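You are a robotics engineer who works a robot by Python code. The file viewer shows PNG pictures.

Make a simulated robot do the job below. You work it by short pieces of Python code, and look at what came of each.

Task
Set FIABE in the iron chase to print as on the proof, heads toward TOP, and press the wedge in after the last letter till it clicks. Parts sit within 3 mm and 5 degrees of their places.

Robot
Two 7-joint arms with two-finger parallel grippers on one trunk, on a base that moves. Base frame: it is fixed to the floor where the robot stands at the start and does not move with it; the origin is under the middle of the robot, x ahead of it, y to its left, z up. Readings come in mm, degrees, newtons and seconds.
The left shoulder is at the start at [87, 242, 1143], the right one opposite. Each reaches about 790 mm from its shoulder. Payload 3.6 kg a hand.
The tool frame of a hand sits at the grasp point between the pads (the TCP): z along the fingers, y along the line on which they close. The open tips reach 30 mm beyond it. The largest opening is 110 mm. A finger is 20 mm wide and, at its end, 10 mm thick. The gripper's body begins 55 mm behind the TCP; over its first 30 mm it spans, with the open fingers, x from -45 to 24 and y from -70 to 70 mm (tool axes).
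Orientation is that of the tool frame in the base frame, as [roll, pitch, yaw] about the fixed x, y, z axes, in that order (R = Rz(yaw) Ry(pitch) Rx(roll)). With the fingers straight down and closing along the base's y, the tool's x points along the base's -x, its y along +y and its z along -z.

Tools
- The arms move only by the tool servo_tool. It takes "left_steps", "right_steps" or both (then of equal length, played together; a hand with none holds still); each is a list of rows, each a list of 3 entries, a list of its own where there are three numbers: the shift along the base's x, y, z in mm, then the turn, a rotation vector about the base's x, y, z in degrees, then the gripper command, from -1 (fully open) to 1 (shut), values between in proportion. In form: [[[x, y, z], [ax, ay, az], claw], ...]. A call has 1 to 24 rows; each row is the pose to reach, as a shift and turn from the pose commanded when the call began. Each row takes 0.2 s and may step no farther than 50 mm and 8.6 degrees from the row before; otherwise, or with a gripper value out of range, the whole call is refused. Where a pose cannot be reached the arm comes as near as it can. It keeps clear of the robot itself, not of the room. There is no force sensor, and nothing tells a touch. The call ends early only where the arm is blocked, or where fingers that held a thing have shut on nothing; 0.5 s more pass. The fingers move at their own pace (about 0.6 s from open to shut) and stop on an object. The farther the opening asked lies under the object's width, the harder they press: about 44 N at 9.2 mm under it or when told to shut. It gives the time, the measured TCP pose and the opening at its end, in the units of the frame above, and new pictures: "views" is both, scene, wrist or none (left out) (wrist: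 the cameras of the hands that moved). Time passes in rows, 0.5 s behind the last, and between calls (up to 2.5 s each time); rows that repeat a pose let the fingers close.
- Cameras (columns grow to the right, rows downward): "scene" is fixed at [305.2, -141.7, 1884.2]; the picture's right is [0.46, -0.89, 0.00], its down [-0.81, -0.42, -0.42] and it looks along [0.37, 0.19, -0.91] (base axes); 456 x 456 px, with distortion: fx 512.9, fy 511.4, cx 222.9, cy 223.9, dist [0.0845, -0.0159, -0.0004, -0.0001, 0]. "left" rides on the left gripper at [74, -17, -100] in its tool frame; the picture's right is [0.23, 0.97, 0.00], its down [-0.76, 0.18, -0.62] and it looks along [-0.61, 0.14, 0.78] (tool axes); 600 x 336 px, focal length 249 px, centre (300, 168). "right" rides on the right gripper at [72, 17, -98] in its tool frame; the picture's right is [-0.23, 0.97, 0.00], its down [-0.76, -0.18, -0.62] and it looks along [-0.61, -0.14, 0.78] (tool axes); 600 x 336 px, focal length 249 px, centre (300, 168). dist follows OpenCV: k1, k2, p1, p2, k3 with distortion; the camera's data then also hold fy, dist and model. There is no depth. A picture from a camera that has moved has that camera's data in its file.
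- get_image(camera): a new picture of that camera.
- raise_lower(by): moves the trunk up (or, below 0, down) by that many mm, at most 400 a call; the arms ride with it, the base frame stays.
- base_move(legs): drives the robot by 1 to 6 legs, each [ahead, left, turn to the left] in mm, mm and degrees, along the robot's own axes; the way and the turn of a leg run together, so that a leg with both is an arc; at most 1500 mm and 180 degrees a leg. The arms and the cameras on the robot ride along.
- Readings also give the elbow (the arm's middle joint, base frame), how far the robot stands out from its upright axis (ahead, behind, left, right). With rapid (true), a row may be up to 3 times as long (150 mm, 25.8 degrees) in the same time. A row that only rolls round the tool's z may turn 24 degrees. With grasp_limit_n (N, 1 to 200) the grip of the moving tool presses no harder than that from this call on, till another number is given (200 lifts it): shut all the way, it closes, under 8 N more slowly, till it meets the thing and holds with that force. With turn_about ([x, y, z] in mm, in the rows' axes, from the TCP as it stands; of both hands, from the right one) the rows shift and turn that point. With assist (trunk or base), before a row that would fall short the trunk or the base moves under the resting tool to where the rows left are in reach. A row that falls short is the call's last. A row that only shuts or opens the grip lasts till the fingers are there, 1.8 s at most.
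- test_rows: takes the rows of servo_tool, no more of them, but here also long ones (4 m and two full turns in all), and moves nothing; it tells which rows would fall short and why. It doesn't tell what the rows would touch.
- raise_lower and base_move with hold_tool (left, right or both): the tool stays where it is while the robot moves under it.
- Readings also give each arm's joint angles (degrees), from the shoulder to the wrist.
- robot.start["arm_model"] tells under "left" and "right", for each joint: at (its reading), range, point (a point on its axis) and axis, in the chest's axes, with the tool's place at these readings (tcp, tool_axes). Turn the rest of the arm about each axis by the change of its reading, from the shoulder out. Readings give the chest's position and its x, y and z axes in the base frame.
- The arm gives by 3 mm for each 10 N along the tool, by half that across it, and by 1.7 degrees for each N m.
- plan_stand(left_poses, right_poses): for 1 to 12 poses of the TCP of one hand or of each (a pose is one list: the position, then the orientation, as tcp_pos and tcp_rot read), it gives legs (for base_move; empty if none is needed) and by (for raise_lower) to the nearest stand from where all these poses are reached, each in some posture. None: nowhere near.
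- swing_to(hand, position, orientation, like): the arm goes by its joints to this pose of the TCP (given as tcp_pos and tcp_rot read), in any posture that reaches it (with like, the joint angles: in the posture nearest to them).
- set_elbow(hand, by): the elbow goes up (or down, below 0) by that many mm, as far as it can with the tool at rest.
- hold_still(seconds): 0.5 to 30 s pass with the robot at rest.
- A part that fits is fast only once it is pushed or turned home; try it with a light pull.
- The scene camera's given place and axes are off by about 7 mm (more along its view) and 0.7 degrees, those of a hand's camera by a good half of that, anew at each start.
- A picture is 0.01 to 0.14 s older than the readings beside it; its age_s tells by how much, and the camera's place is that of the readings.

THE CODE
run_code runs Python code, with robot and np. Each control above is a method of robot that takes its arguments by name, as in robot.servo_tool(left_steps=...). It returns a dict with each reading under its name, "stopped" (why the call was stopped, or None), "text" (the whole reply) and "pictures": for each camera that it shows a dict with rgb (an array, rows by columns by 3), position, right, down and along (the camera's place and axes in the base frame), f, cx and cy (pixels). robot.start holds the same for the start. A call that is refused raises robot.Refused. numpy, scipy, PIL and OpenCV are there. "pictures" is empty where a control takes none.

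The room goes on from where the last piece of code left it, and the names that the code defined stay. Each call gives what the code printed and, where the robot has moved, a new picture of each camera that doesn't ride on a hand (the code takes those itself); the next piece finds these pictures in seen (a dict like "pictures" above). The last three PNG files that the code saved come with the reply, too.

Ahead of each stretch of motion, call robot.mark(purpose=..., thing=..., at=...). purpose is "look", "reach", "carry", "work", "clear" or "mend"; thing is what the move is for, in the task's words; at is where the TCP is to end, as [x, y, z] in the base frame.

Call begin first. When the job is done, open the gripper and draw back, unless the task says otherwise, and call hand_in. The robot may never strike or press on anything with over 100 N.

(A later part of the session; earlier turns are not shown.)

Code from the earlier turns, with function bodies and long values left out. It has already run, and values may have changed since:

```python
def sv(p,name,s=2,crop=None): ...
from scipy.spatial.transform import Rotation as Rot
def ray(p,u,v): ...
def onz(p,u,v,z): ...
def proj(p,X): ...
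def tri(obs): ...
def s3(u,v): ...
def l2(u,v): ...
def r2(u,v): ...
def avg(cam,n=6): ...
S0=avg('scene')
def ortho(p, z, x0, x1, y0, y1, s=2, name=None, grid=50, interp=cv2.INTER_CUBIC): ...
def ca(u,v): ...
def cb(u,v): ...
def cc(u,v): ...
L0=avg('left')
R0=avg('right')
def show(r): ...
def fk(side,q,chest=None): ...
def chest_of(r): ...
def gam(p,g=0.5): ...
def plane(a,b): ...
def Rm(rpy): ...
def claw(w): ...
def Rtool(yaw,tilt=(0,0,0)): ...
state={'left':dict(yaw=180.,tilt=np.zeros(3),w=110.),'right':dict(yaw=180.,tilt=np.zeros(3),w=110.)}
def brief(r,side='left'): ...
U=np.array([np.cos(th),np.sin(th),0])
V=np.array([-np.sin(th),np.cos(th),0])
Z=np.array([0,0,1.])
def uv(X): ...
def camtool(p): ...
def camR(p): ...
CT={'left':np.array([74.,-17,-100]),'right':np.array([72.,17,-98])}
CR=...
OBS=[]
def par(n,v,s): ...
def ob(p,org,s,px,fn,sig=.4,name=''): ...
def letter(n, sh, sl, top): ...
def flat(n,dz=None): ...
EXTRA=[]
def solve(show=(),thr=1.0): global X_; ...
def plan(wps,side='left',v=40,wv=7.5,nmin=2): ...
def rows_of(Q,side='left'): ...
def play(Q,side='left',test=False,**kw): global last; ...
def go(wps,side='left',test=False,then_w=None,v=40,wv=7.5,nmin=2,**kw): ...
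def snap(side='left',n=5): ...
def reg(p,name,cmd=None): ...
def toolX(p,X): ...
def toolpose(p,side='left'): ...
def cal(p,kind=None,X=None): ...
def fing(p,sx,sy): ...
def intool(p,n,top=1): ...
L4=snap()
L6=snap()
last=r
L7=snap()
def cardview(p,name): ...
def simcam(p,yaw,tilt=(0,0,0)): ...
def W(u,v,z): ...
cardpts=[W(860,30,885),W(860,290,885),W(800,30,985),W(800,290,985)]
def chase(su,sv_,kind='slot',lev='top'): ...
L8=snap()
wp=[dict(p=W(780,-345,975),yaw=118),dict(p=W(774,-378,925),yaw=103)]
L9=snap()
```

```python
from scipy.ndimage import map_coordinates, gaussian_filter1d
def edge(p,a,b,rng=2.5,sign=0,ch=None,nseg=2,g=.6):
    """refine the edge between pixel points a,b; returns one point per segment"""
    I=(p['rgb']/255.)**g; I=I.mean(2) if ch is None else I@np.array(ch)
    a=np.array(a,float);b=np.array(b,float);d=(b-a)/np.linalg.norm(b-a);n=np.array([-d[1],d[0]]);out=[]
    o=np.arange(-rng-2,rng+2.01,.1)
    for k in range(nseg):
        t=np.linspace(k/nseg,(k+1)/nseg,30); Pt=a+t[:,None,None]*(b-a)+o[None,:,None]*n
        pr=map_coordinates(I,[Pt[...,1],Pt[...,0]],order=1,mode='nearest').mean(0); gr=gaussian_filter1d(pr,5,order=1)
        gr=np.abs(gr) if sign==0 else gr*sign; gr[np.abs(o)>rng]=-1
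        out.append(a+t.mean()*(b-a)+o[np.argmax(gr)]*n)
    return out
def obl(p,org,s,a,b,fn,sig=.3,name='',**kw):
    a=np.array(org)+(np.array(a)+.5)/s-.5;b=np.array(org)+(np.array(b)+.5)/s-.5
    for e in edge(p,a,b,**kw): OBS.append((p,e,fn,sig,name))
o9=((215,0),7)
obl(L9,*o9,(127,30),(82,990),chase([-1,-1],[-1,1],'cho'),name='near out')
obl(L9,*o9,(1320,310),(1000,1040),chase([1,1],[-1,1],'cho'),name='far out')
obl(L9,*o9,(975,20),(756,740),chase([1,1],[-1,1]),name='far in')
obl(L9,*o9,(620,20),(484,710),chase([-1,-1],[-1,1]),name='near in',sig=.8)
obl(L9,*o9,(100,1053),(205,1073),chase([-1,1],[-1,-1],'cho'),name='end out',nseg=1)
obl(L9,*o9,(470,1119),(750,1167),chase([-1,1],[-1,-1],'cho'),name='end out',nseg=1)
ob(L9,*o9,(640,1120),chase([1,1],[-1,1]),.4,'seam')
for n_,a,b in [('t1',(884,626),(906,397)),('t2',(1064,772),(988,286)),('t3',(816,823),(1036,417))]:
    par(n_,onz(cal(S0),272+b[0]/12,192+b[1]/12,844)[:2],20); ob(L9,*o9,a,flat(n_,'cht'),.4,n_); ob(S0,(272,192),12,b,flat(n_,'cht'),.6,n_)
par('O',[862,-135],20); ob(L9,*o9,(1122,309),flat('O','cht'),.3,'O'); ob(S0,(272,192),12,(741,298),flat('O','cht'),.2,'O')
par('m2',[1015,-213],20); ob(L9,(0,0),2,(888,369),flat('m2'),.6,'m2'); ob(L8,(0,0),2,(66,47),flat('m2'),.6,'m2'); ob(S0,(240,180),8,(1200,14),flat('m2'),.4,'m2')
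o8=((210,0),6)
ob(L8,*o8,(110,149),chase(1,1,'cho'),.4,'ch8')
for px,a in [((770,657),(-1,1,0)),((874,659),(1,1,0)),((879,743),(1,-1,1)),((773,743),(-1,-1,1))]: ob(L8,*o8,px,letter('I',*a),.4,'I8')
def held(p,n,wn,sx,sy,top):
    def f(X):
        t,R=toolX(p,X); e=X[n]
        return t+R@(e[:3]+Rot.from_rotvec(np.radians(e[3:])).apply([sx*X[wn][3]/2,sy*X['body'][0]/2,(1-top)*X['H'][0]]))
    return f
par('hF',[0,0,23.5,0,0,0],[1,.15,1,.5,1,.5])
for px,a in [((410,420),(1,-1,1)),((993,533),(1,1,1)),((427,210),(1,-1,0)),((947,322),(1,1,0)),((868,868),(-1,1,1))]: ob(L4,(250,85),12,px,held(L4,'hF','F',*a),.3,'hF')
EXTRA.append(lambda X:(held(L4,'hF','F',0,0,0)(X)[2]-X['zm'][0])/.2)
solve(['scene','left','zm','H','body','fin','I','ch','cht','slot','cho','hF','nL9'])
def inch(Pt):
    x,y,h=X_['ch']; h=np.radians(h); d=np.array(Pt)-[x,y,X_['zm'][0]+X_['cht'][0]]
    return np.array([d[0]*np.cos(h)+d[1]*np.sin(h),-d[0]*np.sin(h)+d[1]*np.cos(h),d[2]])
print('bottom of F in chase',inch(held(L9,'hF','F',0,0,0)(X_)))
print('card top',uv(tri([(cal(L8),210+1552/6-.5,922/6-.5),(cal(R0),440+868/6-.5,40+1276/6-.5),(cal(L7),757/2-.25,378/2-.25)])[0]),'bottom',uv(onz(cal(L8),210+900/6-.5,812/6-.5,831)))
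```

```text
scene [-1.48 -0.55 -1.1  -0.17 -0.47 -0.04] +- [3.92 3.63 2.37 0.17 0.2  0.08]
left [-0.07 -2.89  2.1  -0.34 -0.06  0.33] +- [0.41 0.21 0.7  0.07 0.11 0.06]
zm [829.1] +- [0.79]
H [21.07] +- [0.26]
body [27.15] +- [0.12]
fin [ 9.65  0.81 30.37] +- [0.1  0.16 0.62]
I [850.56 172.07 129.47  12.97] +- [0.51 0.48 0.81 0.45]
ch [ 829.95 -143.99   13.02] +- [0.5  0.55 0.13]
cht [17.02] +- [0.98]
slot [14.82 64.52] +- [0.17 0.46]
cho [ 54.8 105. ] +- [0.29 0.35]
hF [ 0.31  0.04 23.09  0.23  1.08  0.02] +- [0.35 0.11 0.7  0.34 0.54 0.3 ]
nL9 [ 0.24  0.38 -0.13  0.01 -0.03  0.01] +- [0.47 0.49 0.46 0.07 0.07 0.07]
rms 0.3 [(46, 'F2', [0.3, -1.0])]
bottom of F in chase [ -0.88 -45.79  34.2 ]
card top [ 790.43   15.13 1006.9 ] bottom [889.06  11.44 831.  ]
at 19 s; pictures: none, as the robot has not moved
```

```python
def CA():
    h=np.radians(X_['ch'][2]); return np.array([[np.cos(h),-np.sin(h),0],[np.sin(h),np.cos(h),0],[0,0,1]])
d=CA()@(np.array([0,-51.5,4.5])-inch(held(L9,'hF','F',0,0,0)(X_)))
go([dict(d=d,v=15)])
L10=snap(); reg(L10,'L10'); sv(gam(L10,.45),'b.png',6,(195,0,445,200))
```

```text
t 20.3 stopped None [841.7, -192.2, 895.0] [179.9, -0.2, 103.1] w 27.3 q [89.1, 17.2, -80.3, 66.5, 113.4, -111.4, 7.3] elbow [626.3, 1.1, 1084.9] chest [308.1, -307.7, 1146.4]
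left joints allow a turn about the tool's z of [180.0, -190.0]
tool by camera [ 842.24 -193.96  895.02] [179.82  -0.18 103.07] minus cmd [-0.44 -0.26 -0.27] uv [ 774.36 -383.87  895.02]
at 20 s; pictures: scene, b.png
```

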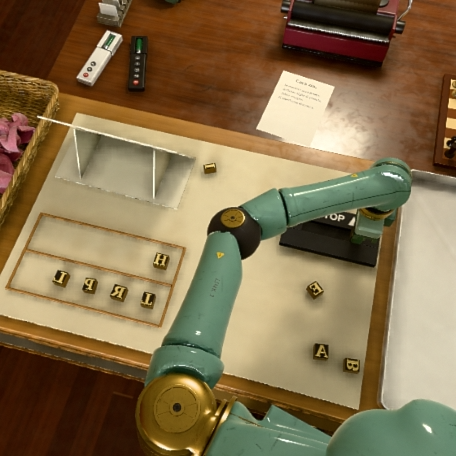

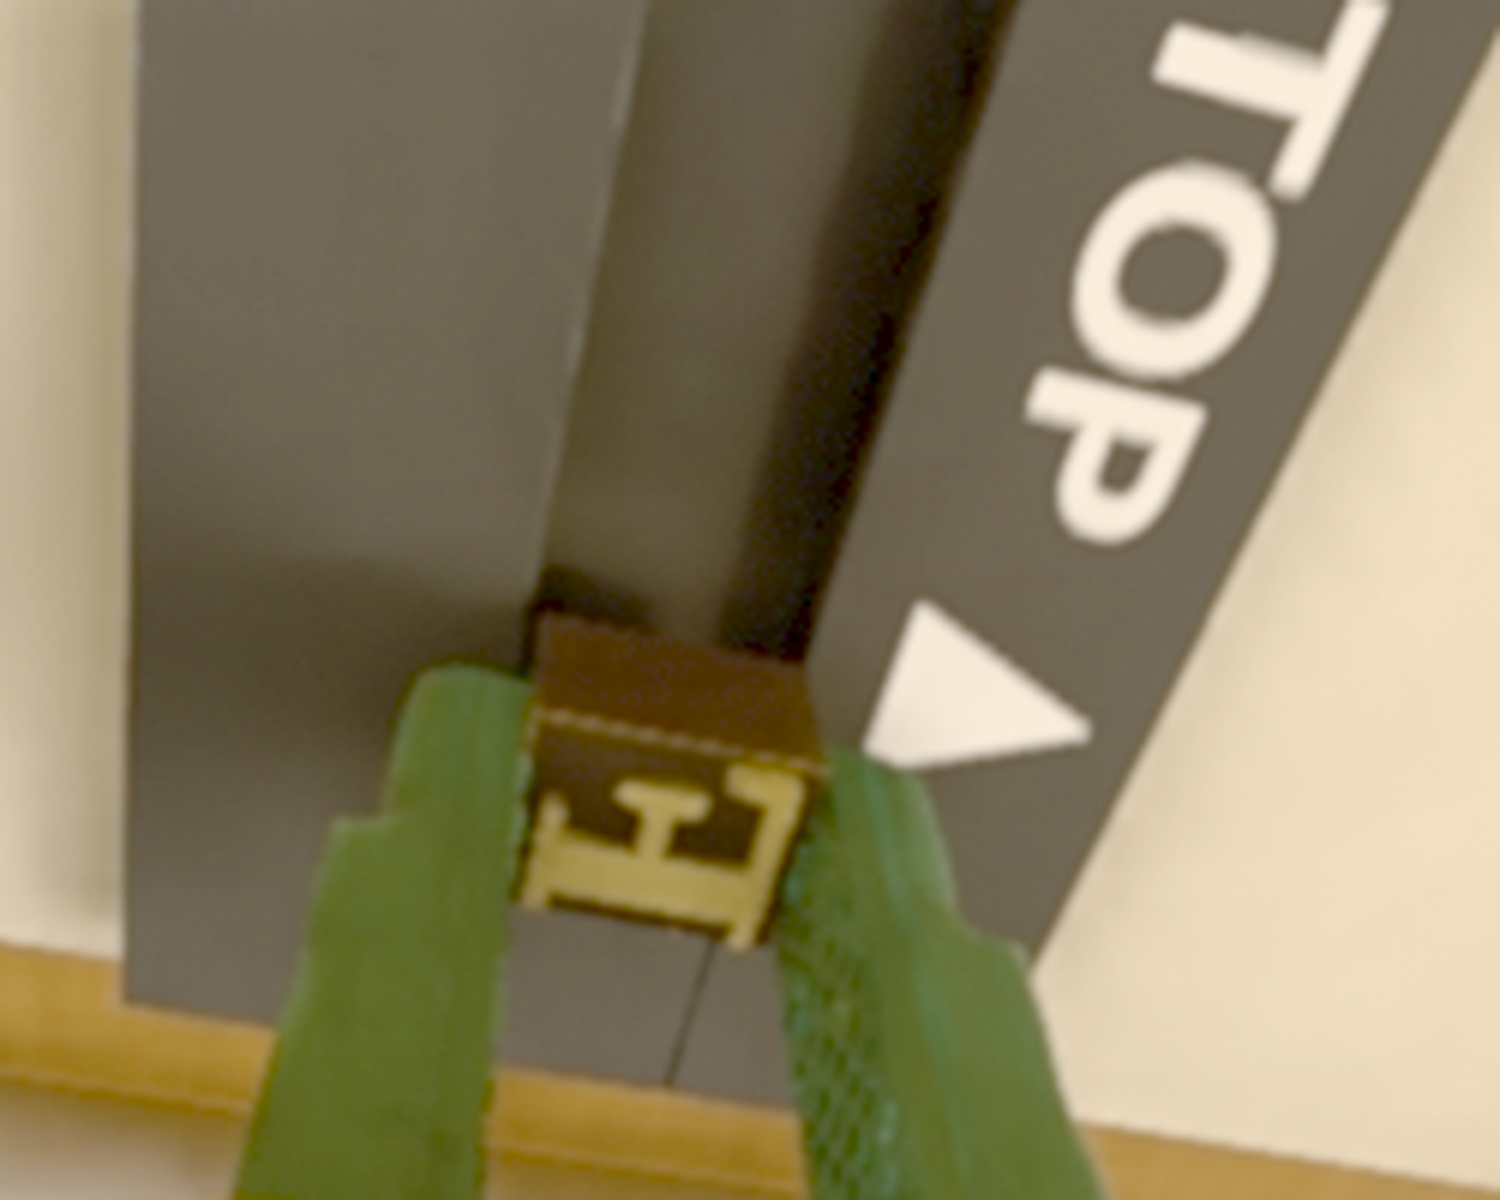

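```python
oo=((195,0),6)
obl(L10,*oo,(139,30),(123,940),chase([-1,-1],[-1,1],'cho'),name='near out')
obl(L10,*oo,(1485,60),(1045,945),chase([1,1],[-1,1],'cho'),name='far out')
obl(L10,*oo,(1014,20),(812,640),chase([1,1],[-1,1]),name='far in')
obl(L10,*oo,(642,20),(545,550),chase([-1,-1],[-1,1]),name='near in',sig=.8)
obl(L10,*oo,(860,80),(722,620),chase([1,1],[-1,1],'slot','floor'),name='far floor',sig=.8,rng=4)
obl(L10,*oo,(140,1005),(260,1025),chase([-1,1],[-1,-1],'cho'),name='end out',nseg=1)
obl(L10,*oo,(520,1068),(780,1110),chase([-1,1],[-1,-1],'cho'),name='end out',nseg=1)
ob(L10,*oo,(689,1012),chase([1,1],[-1,1]),.4,'seam')
ob(L10,*oo,(921,594),flat('t1','cht'),.4);ob(L10,*oo,(1099,735),flat('t2','cht'),.4);ob(L10,*oo,(1173,271),flat('O','cht'),.3)
solve(['left','zm','H','body','ch','cht','chf','slot','cho','hF','nL10'])
print('bottom of F in chase',inch(held(L10,'hF','F',0,0,0)(X_)))
for a in [(1,1),(1,-1),(-1,1),(-1,-1)]: print(inch(held(L10,'hF','F',*a,0)(X_)))
print('tips',inch(fing(L10,0,0)(X_)))
```

```text
left [-0.05 -3.    2.27 -0.38 -0.11  0.3 ] +- [0.39 0.21 0.69 0.07 0.1  0.06]
zm [829.13] +- [0.79]
H [21.05] +- [0.26]
body [27.13] +- [0.12]
ch [ 829.87 -143.35   13.02] +- [0.4  0.51 0.11]
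cht [17.9] +- [0.89]
chf [-36.8] +- [3.73]
slot [14.79 64.44] +- [0.13 0.46]
cho [ 54.58 104.74] +- [0.28 0.34]
hF [ 0.3   0.03 23.1   0.22  1.04  0.01] +- [0.35 0.11 0.7  0.34 0.54 0.3 ]
nL10 [-0.1  -0.36 -0.18 -0.01 -0.03  0.01] +- [0.35 0.41 0.38 0.07 0.07 0.06]
rms 0.31 [(46, 'F2', [0.3, -1.0]), (154, 'far floor', [1.4, 0.0])]
bottom of F in chase [  0.59 -51.62   3.67]
[ 14.14 -41.53   3.88]
[-12.99 -41.55   3.88]
[ 14.16 -61.69   3.45]
[-12.97 -61.71   3.46]
tips [  0.58 -52.34  17.46]
at 20 s; pictures: none, as the robot has not moved
```

```python
OBS[:]=[o for o in OBS if o[4]!='far floor']
A_=CA()
go([dict(d=A_@[-.5,0,-3],v=5),dict(d=A_@[0,0,-6.5],v=5),dict(d=A_@[0,-2.9,-5.8],v=4)])
L11=snap(); reg(L11,'L11'); sv(gam(L11,.45),'b.png',6,(185,0,455,205)); sv(gam(L11,.45),'c.png',12,(250,85,370,175))
```

```text
t 21.3 stopped None [842.7, -196.3, 880.4] [179.8, -0.3, 103.2] w 27.3 q [87.6, 16.5, -80.3, 65.4, 111.3, -109.8, 6.2] elbow [625.4, -3.8, 1075.6] chest [307.7, -307.5, 1146.5]
left joints allow a turn about the tool's z of [180.0, -190.0]
tool by camera [ 842.83 -196.34  882.04] [179.91  -0.3  103.15] minus cmd [-0.02  0.3   2.04] uv [ 774.38 -386.32  882.04]
at 21 s; pictures: scene, b.png, c.png
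```

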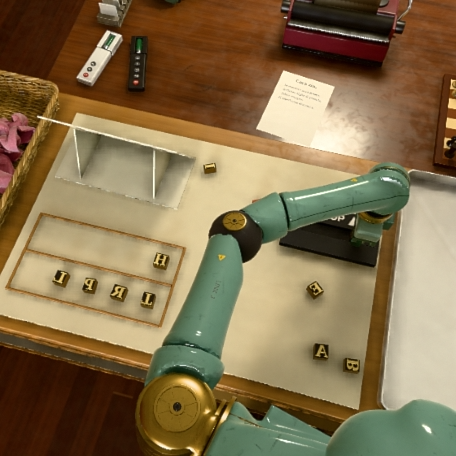

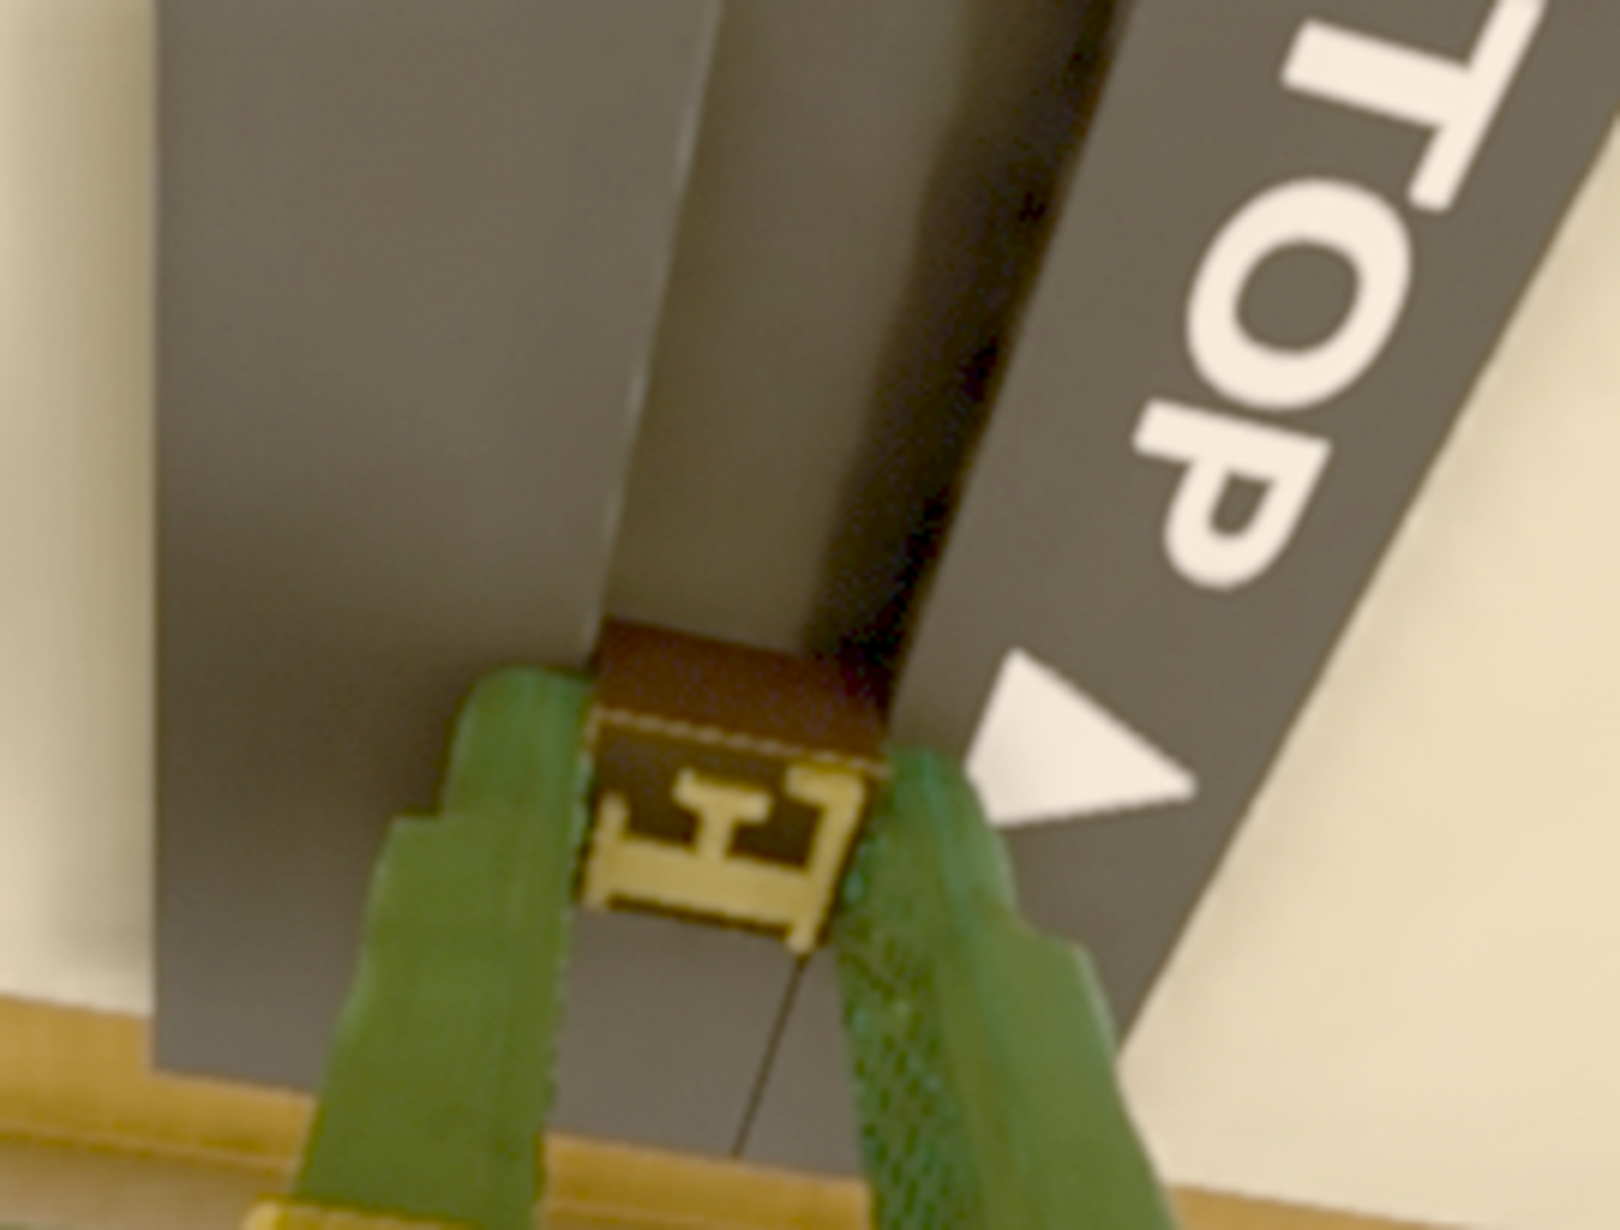

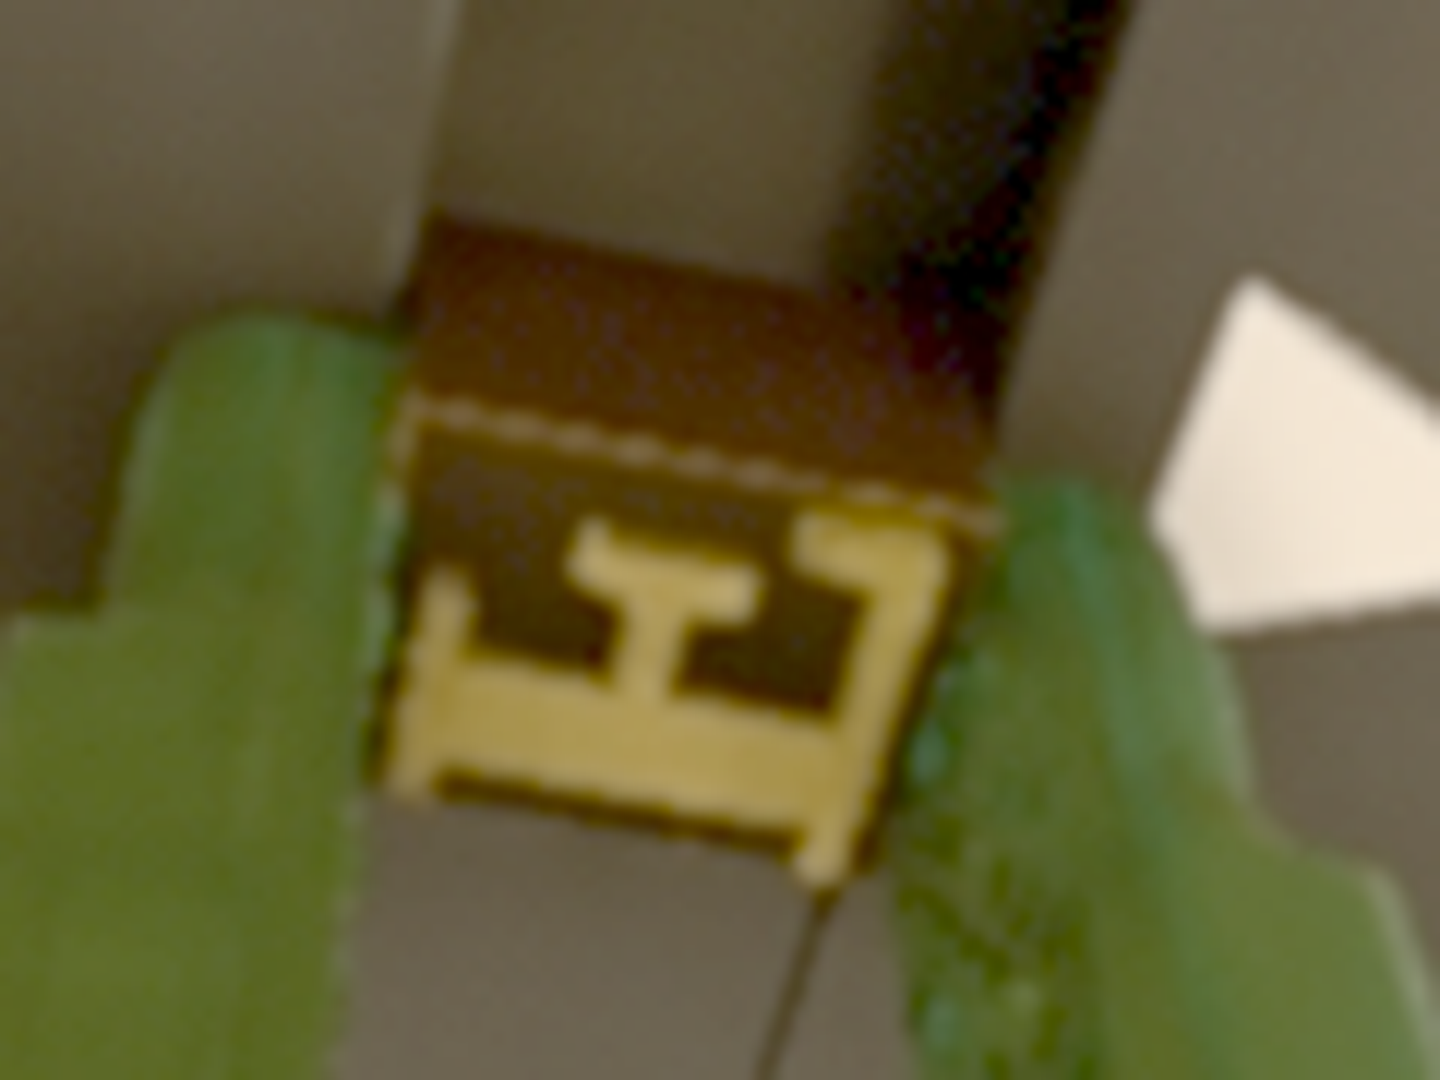

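```python
oo=((185,0),6)
obl(L11,*oo,(157,30),(153,1000),chase([-1,-1],[-1,1],'cho'),name='near out')
obl(L11,*oo,(1605,135),(1130,1040),chase([1,1],[-1,1],'cho'),name='far out')
obl(L11,*oo,(1128,20),(900,690),chase([1,1],[-1,1]),name='far in')
obl(L11,*oo,(718,20),(607,600),chase([-1,-1],[-1,1]),name='near in',sig=.8)
obl(L11,*oo,(170,1070),(300,1093),chase([-1,1],[-1,-1],'cho'),name='end out',nseg=1)
obl(L11,*oo,(570,1135),(850,1177),chase([-1,1],[-1,-1],'cho'),name='end out',nseg=1)
ob(L11,*oo,(769,1058),chase([1,1],[-1,1]),.4,'seam')
ob(L11,*oo,(1014,641),flat('t1','cht'),.4);ob(L11,*oo,(1205,789),flat('t2','cht'),.4);ob(L11,*oo,(1297,294),flat('O','cht'),.3)
solve(['left','zm','H','ch','cht','slot','cho','hF','nL10','nL11'])
print('bottom of F in chase',inch(held(L11,'hF','F',0,0,0)(X_)),inch(held(L10,'hF','F',0,0,0)(X_)))
```

```text
left [ 0.03 -3.04  2.3  -0.39 -0.13  0.29] +- [0.39 0.21 0.69 0.07 0.1  0.06]
zm [829.29] +- [0.79]
H [21.01] +- [0.26]
ch [ 830.05 -143.47   13.03] +- [0.36 0.48 0.1 ]
cht [17.9] +- [0.86]
slot [14.89 64.46] +- [0.11 0.46]
cho [ 54.63 104.84] +- [0.27 0.34]
hF [ 0.36  0.02 23.03  0.24  1.05  0.01] +- [0.35 0.11 0.71 0.34 0.54 0.3 ]
nL10 [ 0.08 -0.46  0.1  -0.01 -0.02  0.01] +- [0.31 0.34 0.36 0.07 0.07 0.06]
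nL11 [-0.46  0.22 -1.18  0.   -0.03  0.01] +- [0.32 0.33 0.39 0.07 0.07 0.06]
rms 0.3 [(46, 'F2', [0.3, -1.0])]
bottom of F in chase [  0.16 -53.1  -10.36] [  0.56 -51.53   3.9 ]
at 21 s; pictures: none, as the robot has not moved
```

```python
Fcmd=state['left']['p'].copy(); print(Fcmd)
c0=simcam([0,0,0],0); Rt=Rtool(0).as_matrix()
for px in [(222,391),(1003,501)]:
    print(Rt.T@onz(c0,px[0]/2,px[1]/2,55))
for px in [(106,531),(1097,634),(124,560),(0,668),(1105,668)]:
    o,d=ray(c0,px[0]/2,px[1]/2); print(Rt.T@(o+d*(24-o[0])/d[0]))
for px in [(440,264),(412,388),(392,398),(765,320),(826,458),(836,466)]:
    o,d=ray(c0,px[0]/2,px[1]/2); print('finger at 46',Rt.T@(o+d*(10-o[0])/d[0]))
def release(wps,w=38,**kw):
    s=state['left']; q=np.r_[s['p'],s['yaw'],s['tilt'],w]; w0=s['w']; s['w']=w
    Q=plan(wps,**kw); s['w']=w0; return play(np.vstack([q,Q]))
robot.mark(purpose='clear',thing='letter F',at=(Fcmd+A_@[0,14,50]).tolist())
release([dict(d=[0,0,20],v=15),dict(d=A_@[0,14,30],yaw=112,w=48)])
L12=snap(); reg(L12,'L12'); sv(gam(L12,.45),'b.png',7,(215,0,425,190))
```

```text
[ 842.84 -196.64  880.  ]
[ 22.47 -54.51 -55.  ]
[ 22.53  54.62 -55.  ]
[ 24.   -53.57 -73.77]
[ 24.    52.19 -74.12]
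[ 24.   -50.59 -76.09]
[ 24.   -53.18 -84.38]
[ 24.    49.79 -77.79]
finger at 46 [ 10.   -41.63  -0.03]
finger at 46 [ 10.   -37.04 -38.44]
finger at 46 [ 10.   -39.4  -41.23]
finger at 46 [10.   37.84  1.9 ]
finger at 46 [ 10.    37.84 -40.43]
finger at 46 [ 10.    39.23 -41.99]
t 23.0 stopped None [837.5, -182.2, 930.1] [179.7, 0.0, 111.8] w 47.8 q [93.3, 20.0, -81.2, 70.2, 118.6, -114.3, 18.8] elbow [627.1, 16.4, 1107.7] chest [308.0, -307.7, 1146.4]
left joints allow a turn about the tool's z of [210.0, -180.0]
tool by camera [ 839.96 -183.99  929.53] [179.6   -0.15 111.93] minus cmd [ 0.27 -0.99 -0.47] uv [ 774.45 -373.64  929.53]
at 23 s; pictures: scene, b.png
```

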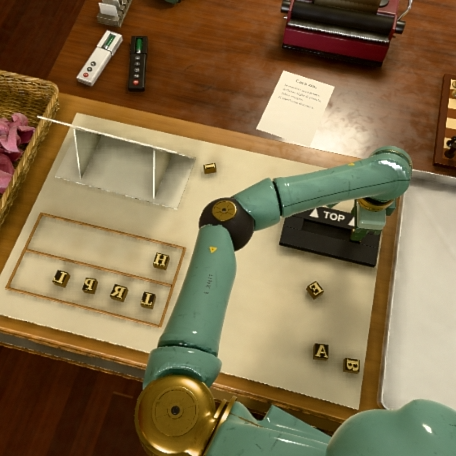

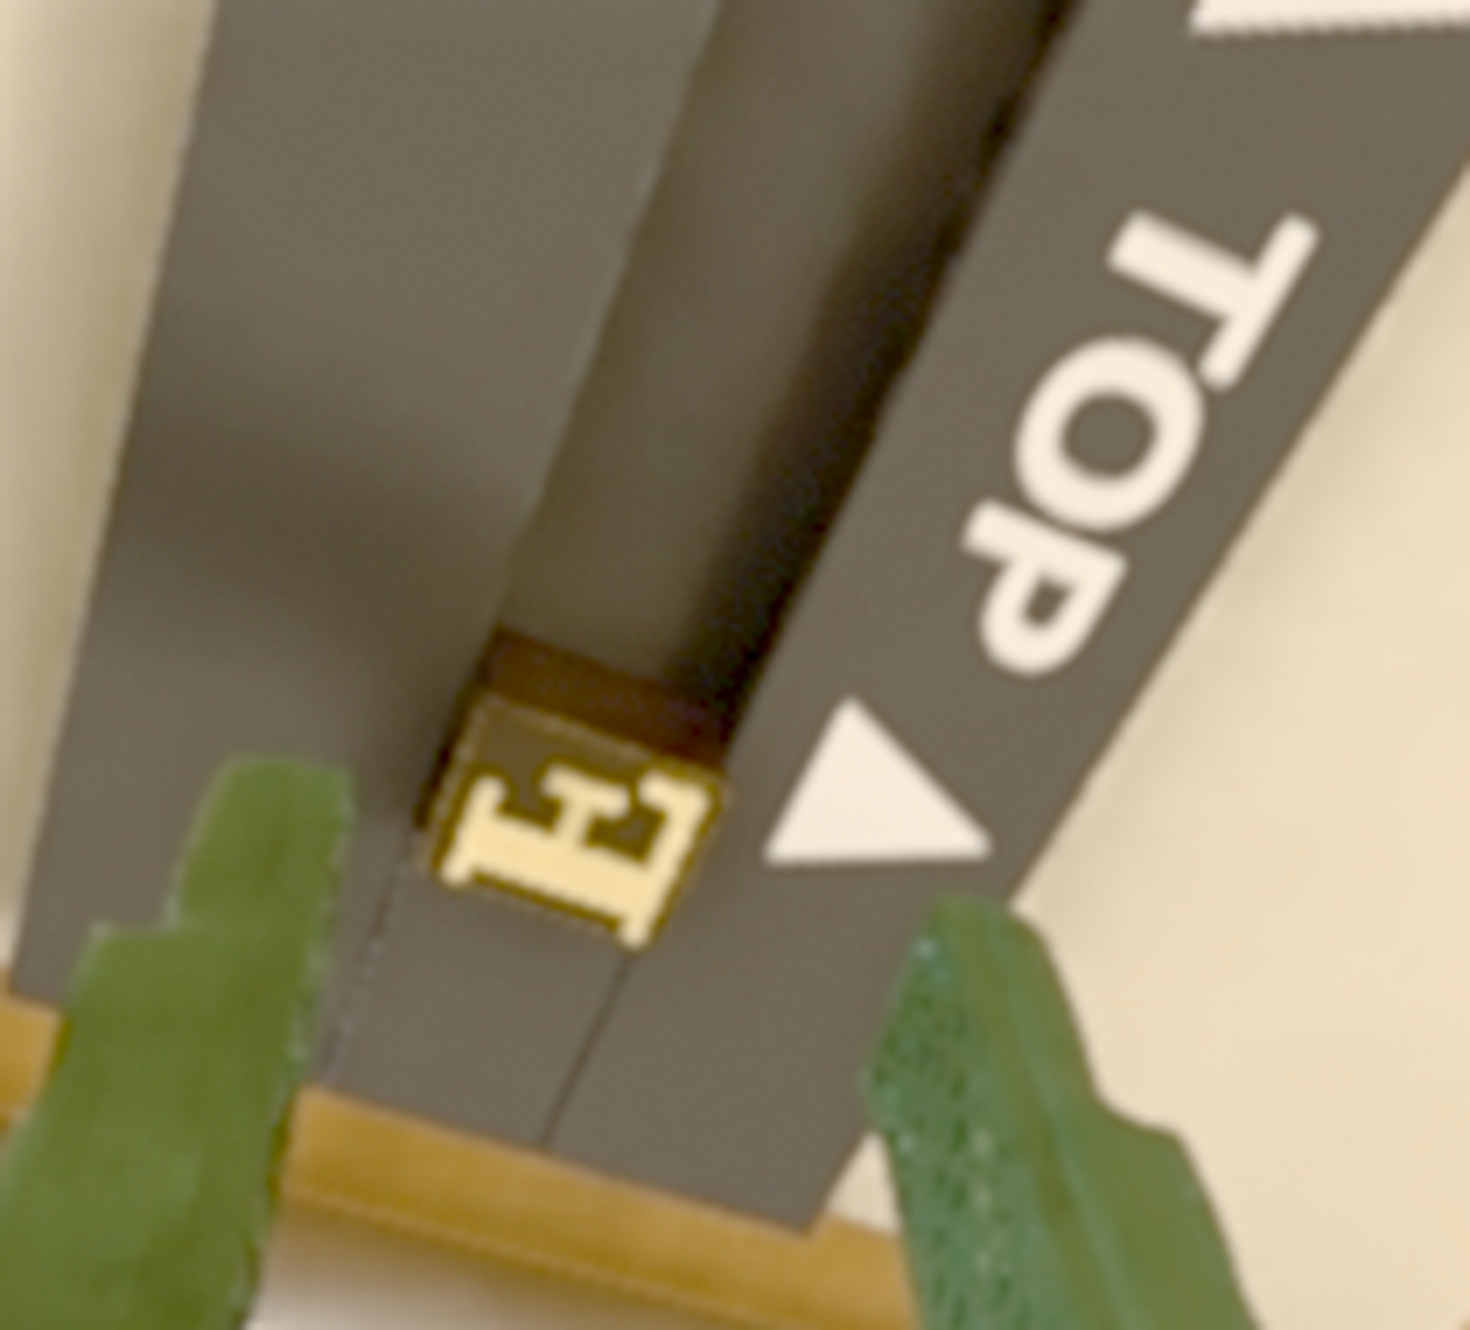

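```python
oo=((215,0),7)
obl(L12,*oo,(212,30),(18,920),chase([-1,-1],[-1,1],'cho'),name='near out')
obl(L12,*oo,(1455,190),(1025,875),chase([1,1],[-1,1],'cho'),name='far out')
obl(L12,*oo,(1078,20),(738,720),chase([1,1],[-1,1]),name='far in')
obl(L12,*oo,(330,1090),(790,1229),chase([-1,1],[-1,-1],'cho'),name='end out')
ob(L12,*oo,(585,1055),chase([1,1],[-1,1]),.4,'seam');ob(L12,*oo,(372,968),chase([-1,-1],[-1,1]),.4,'seam')
ob(L12,*oo,(849,690),flat('t1','cht'),.4);ob(L12,*oo,(1000,855),flat('t2','cht'),.4);ob(L12,*oo,(759,865),flat('t3','cht'),.4);ob(L12,*oo,(1108,435),flat('O','cht'),.3)
ob(L12,*oo,(416,834),chase(-1,-1),.7,'slot corner')
def seat(n,wn,sh,sl,top):
    def f(X):
        x,y,h=X['ch']; h=np.radians(h); a=np.array([np.cos(h),np.sin(h),0]); b=np.array([-a[1],a[0],0]); e=X[n]
        c=np.array([x,y,X['zm'][0]+X['cht'][0]-X['dep'][0]+top*X['H'][0]])+a*e[0]+b*e[1]
        h+=np.radians(e[2]); a=np.array([np.cos(h),np.sin(h),0]); b=np.array([-a[1],a[0],0])
        return c+a*sh*X['body'][0]/2+b*sl*X[wn][3]/2
    return f
par('dep',10.3,.4); par('sF',[0,-53,0],[3,3,3])
for px,a in [((478,694),(-1,1,1)),((735,775),(1,1,1)),((655,958),(1,-1,1)),((414,880),(-1,-1,1)),((497,626),(-1,1,0))]: ob(L12,*oo,px,seat('sF','F',*a),.5,'sF')
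solve(['left','zm','ch','cht','slot','cho','sF','dep','F'])
robot.mark(purpose='reach',thing='letter I',at=[858,163,873])
wp=[dict(p=W(815,-200,955),yaw=175,w=56),dict(p=W(858,-90,930),yaw=214,w=59)]
go(wp,test=True); go(wp)
L13=snap(); reg(L13,'L13'); sv(L13,'a.png',2)
c=proj(cal(L13),letter('I',0,0,.5)(X_))[0].astype(int); print(c); sv(gam(L13,.6),'b.png',14,(c[0]-40,c[1]-35,c[0]+60,c[1]+55))
```

```text
left [ 0.12 -3.06  2.12 -0.39 -0.13  0.3 ] +- [0.38 0.21 0.68 0.07 0.1  0.06]
zm [829.26] +- [0.79]
ch [ 829.99 -143.14   13.11] +- [0.35 0.45 0.09]
cht [18.91] +- [0.87]
slot [14.76 64.74] +- [0.1  0.42]
cho [ 54.31 104.43] +- [0.27 0.34]
sF [  0.21 -53.3    0.99] +- [0.28 0.46 0.94]
dep [10.05] +- [0.43]
F [621.09 456.94 150.93  20.36] +- [0.43 0.53 0.51 0.16]
rms 0.36 [(20, '', [-0.3, 1.1]), (32, 'fr', [0.2, 1.0]), (46, 'F2', [0.3, -1.2]), (183, 'seam', [-1.3, 0.0]), (188, 'slot corner', [-0.3, -1.1]), (189, 'sF', [0.6, 1.2]), (190, 'sF', [-1.0, 1.7]), (191, 'sF', [0.1, -2.0]), (192, 'sF', [1.3, -1.5]), (193, 'sF', [-1.1, -0.2])]
15 every row is in reach
t 26.5 stopped None [856.3, 111.1, 928.3] [179.6, -0.1, -146.1] w 59.7 q [98.2, 45.0, -89.9, 55.8, 123.0, -106.5, 78.3] elbow [567.9, 138.1, 1133.0] chest [308.0, -307.5, 1146.4]
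left joints allow a turn about the tool's z of [260.0, -100.0]
tool by camera [855.69 111.6  929.8 ] [ 179.64   -0.   -146.11] minus cmd [ 0.19  0.31 -0.2 ] uv [858.25 -89.74 929.8 ]
[352 137]
at 27 s; pictures: scene, a.png, b.png
```

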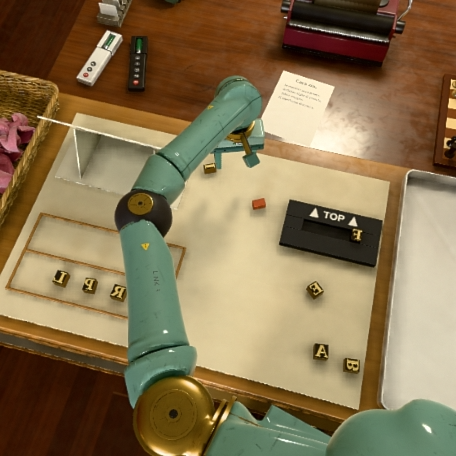

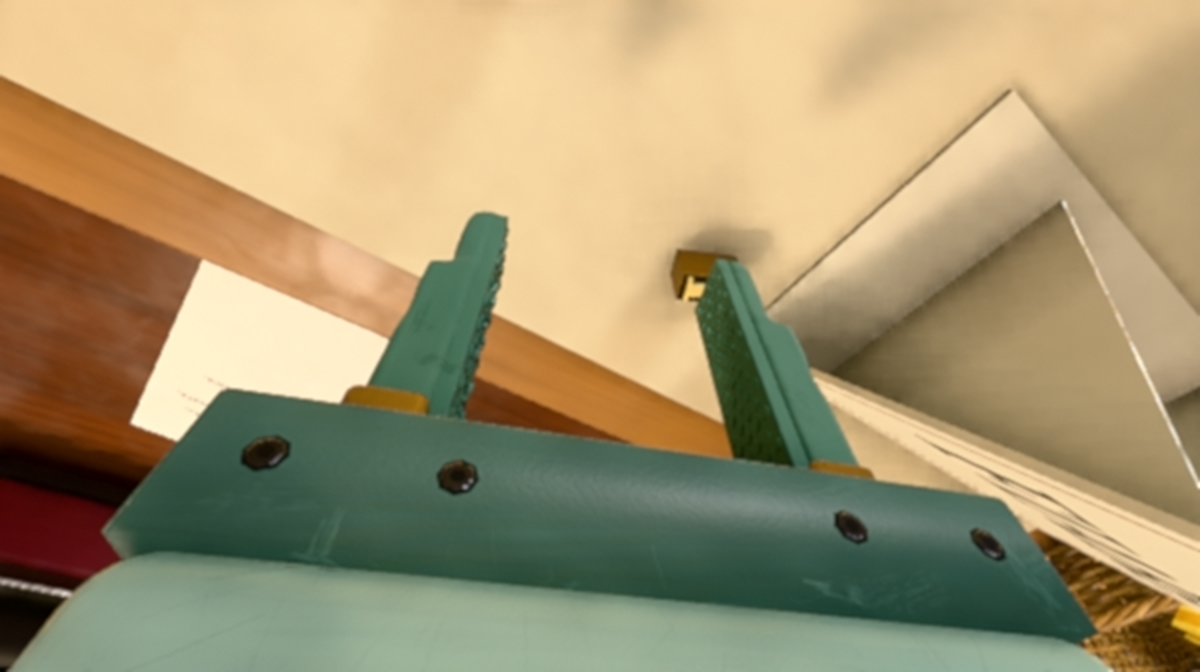

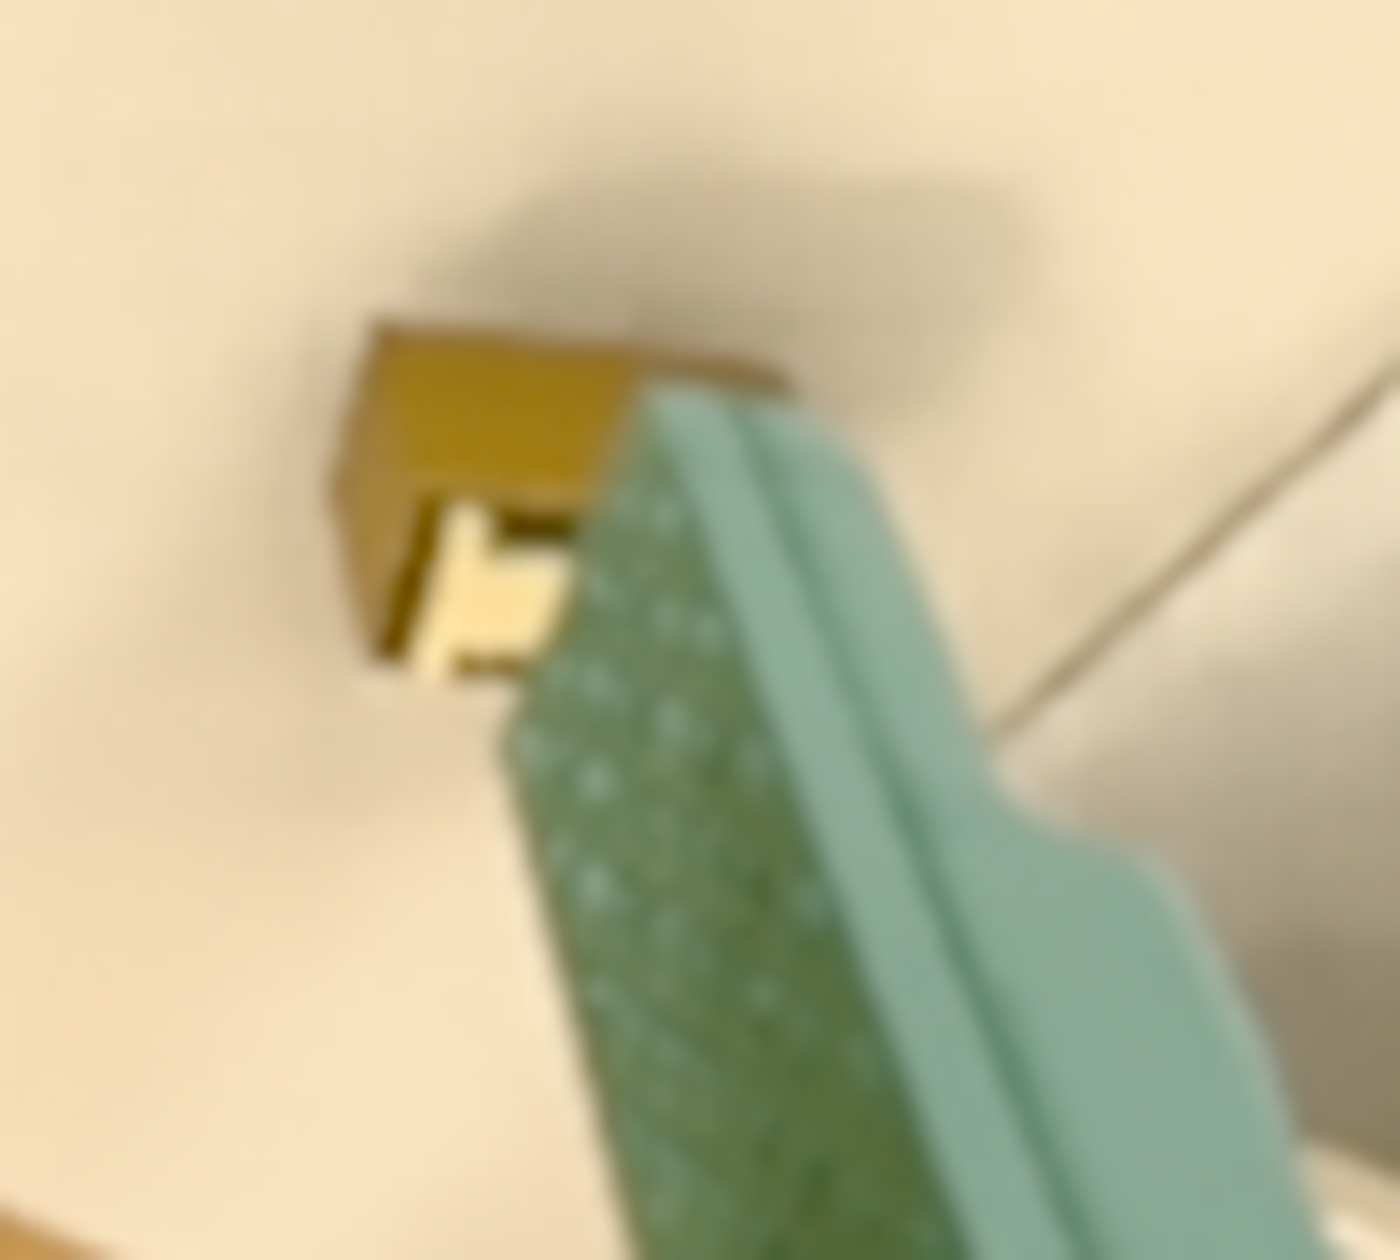

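```python
OBS[:]=[(o[0],o[1],o[2],1.5,o[4]) if o[4]=='sF' else o for o in OBS]
oo=((312,102),14)
for px,a in [((373,314),(-1,1,0)),((326,480),(-1,-1,0)),((366,664),(-1,-1,1)),((424,492),(-1,1,1)),((785,358),(1,1,0))]: ob(L13,*oo,px,letter('I',*a),.4,'I13')
par('cb',W(889,11.4,831),[20,20,.5]); par('ct',W(790,15,1007),20)
cl=lambda X:np.array([X['cb'],X['ct']])
obl(L13,(0,0),2,(830,375),(1190,511),cl,.6,'card',nseg=3,rng=3); obl(L8,*o8,(960,816),(1500,903),cl,.6,'card',rng=2)
ob(L8,*o8,(1552,920),lambda X:X['ct'],.7,'ct'); ob(L7,(0,0),2,(757,378),lambda X:X['ct'],.7,'ct'); ob(R0,(440,40),6,(868,1276),lambda X:X['ct'],1,'ct')
ob(L8,*o8,(902,808),lambda X:X['cb'],.7,'cb'); ob(L6,(215,55),14,(485,832),lambda X:X['cb'],.7,'cb')
solve(['left','zm','H','cht','I','cb','ct','nL13'],1.3)
x,y,h,w=X_['I']; a=np.array([np.cos(np.radians(h)),np.sin(np.radians(h)),0]); b=np.array([a[1],-a[0],0]); Ic=np.array([x,y,0])
for t in np.linspace(0,1,12):
    e=X_['cb']+t*(X_['ct']-X_['cb']); print(round(e[2]),'a',round((e-Ic)@a,1),'b',round((e-Ic)@b,1))
q=last['left_joint angles']; print(fk('left',q,chest_of(last)))
```

```text
left [-0.03 -3.08  2.21 -0.41 -0.09  0.3 ] +- [0.37 0.2  0.68 0.07 0.09 0.06]
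zm [829.28] +- [0.78]
H [21.09] +- [0.24]
cht [17.99] +- [0.86]
I [850.59 172.48 129.22  12.79] +- [0.4  0.41 0.59 0.3 ]
cb [862.24 218.3  831.  ] +- [0.82 1.08 0.5 ]
ct [ 764.67  198.93 1005.53] +- [0.51 1.97 1.83]
nL13 [ 0.4  -0.22 -0.06 -0.01  0.01 -0.01] +- [0.36 0.38 0.45 0.07 0.07 0.07]
rms 0.38 [(183, 'seam', [-1.3, 0.0]), (190, 'sF', [-1.2, 1.9]), (191, 'sF', [-0.0, -2.2]), (192, 'sF', [1.5, -1.7])]
831 a 28.1 b 38.0
847 a 32.4 b 30.0
863 a 36.6 b 22.0
879 a 40.9 b 14.0
894 a 45.1 b 6.1
910 a 49.4 b -1.9
926 a 53.6 b -9.9
942 a 57.8 b -17.9
958 a 62.1 b -25.9
974 a 66.3 b -33.9
990 a 70.6 b -41.9
1006 a 74.8 b -49.8
(array([854.1 , 111.49, 929.78]), array([[-0.83, -0.56, -0.  ],
       [-0.56,  0.83,  0.01],
       [ 0.  ,  0.01, -1.  ]]), array([[ 326.57, -133.74, 1142.95],
       [ 326.37,  -65.64, 1142.94],
       [ 392.26,    0.68, 1140.04],
       [ 566.77,  135.01, 1132.24],
       [ 662.63,  146.56, 1128.05],
       [ 854.87,  110.46, 1119.83],
       [ 854.61,  110.76, 1064.76]]))
at 27 s; pictures: none, as the robot has not moved
```

```python
Ig=Ic-12*a-4.2*b+[0,0,872.5]; print(Ig)
robot.mark(purpose='reach',thing='letter I',at=Ig.tolist())
wp=[dict(p=Ig-3*a+[0,0,24],yaw=219.2,w=60,v=25),dict(p=Ig+[0,0,12],v=12),dict(p=Ig,v=12)]
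go(wp,test=True); go(wp)
L14=snap(); reg(L14,'L14'); sv(L14,'a.png',2); sv(gam(L14,.6),'b.png',12,(250,85,370,175))
```

```text
[854.92 160.53 872.5 ]
5 every row is in reach
t 28.1 stopped None [854.6, 161.2, 872.1] [179.7, -0.2, -141.0] w 59.7 q [91.2, 43.4, -87.8, 43.0, 118.6, -98.6, 68.8] elbow [568.4, 130.5, 1103.8] chest [307.9, -307.5, 1146.4]
left joints allow a turn about the tool's z of [240.0, -110.0]
tool by camera [855.22 160.18 870.52] [ 179.74   -0.12 -140.77] minus cmd [ 0.29 -0.35 -1.98] uv [869.06 -42.37 870.52]
at 28 s; pictures: scene, a.png, b.png
```

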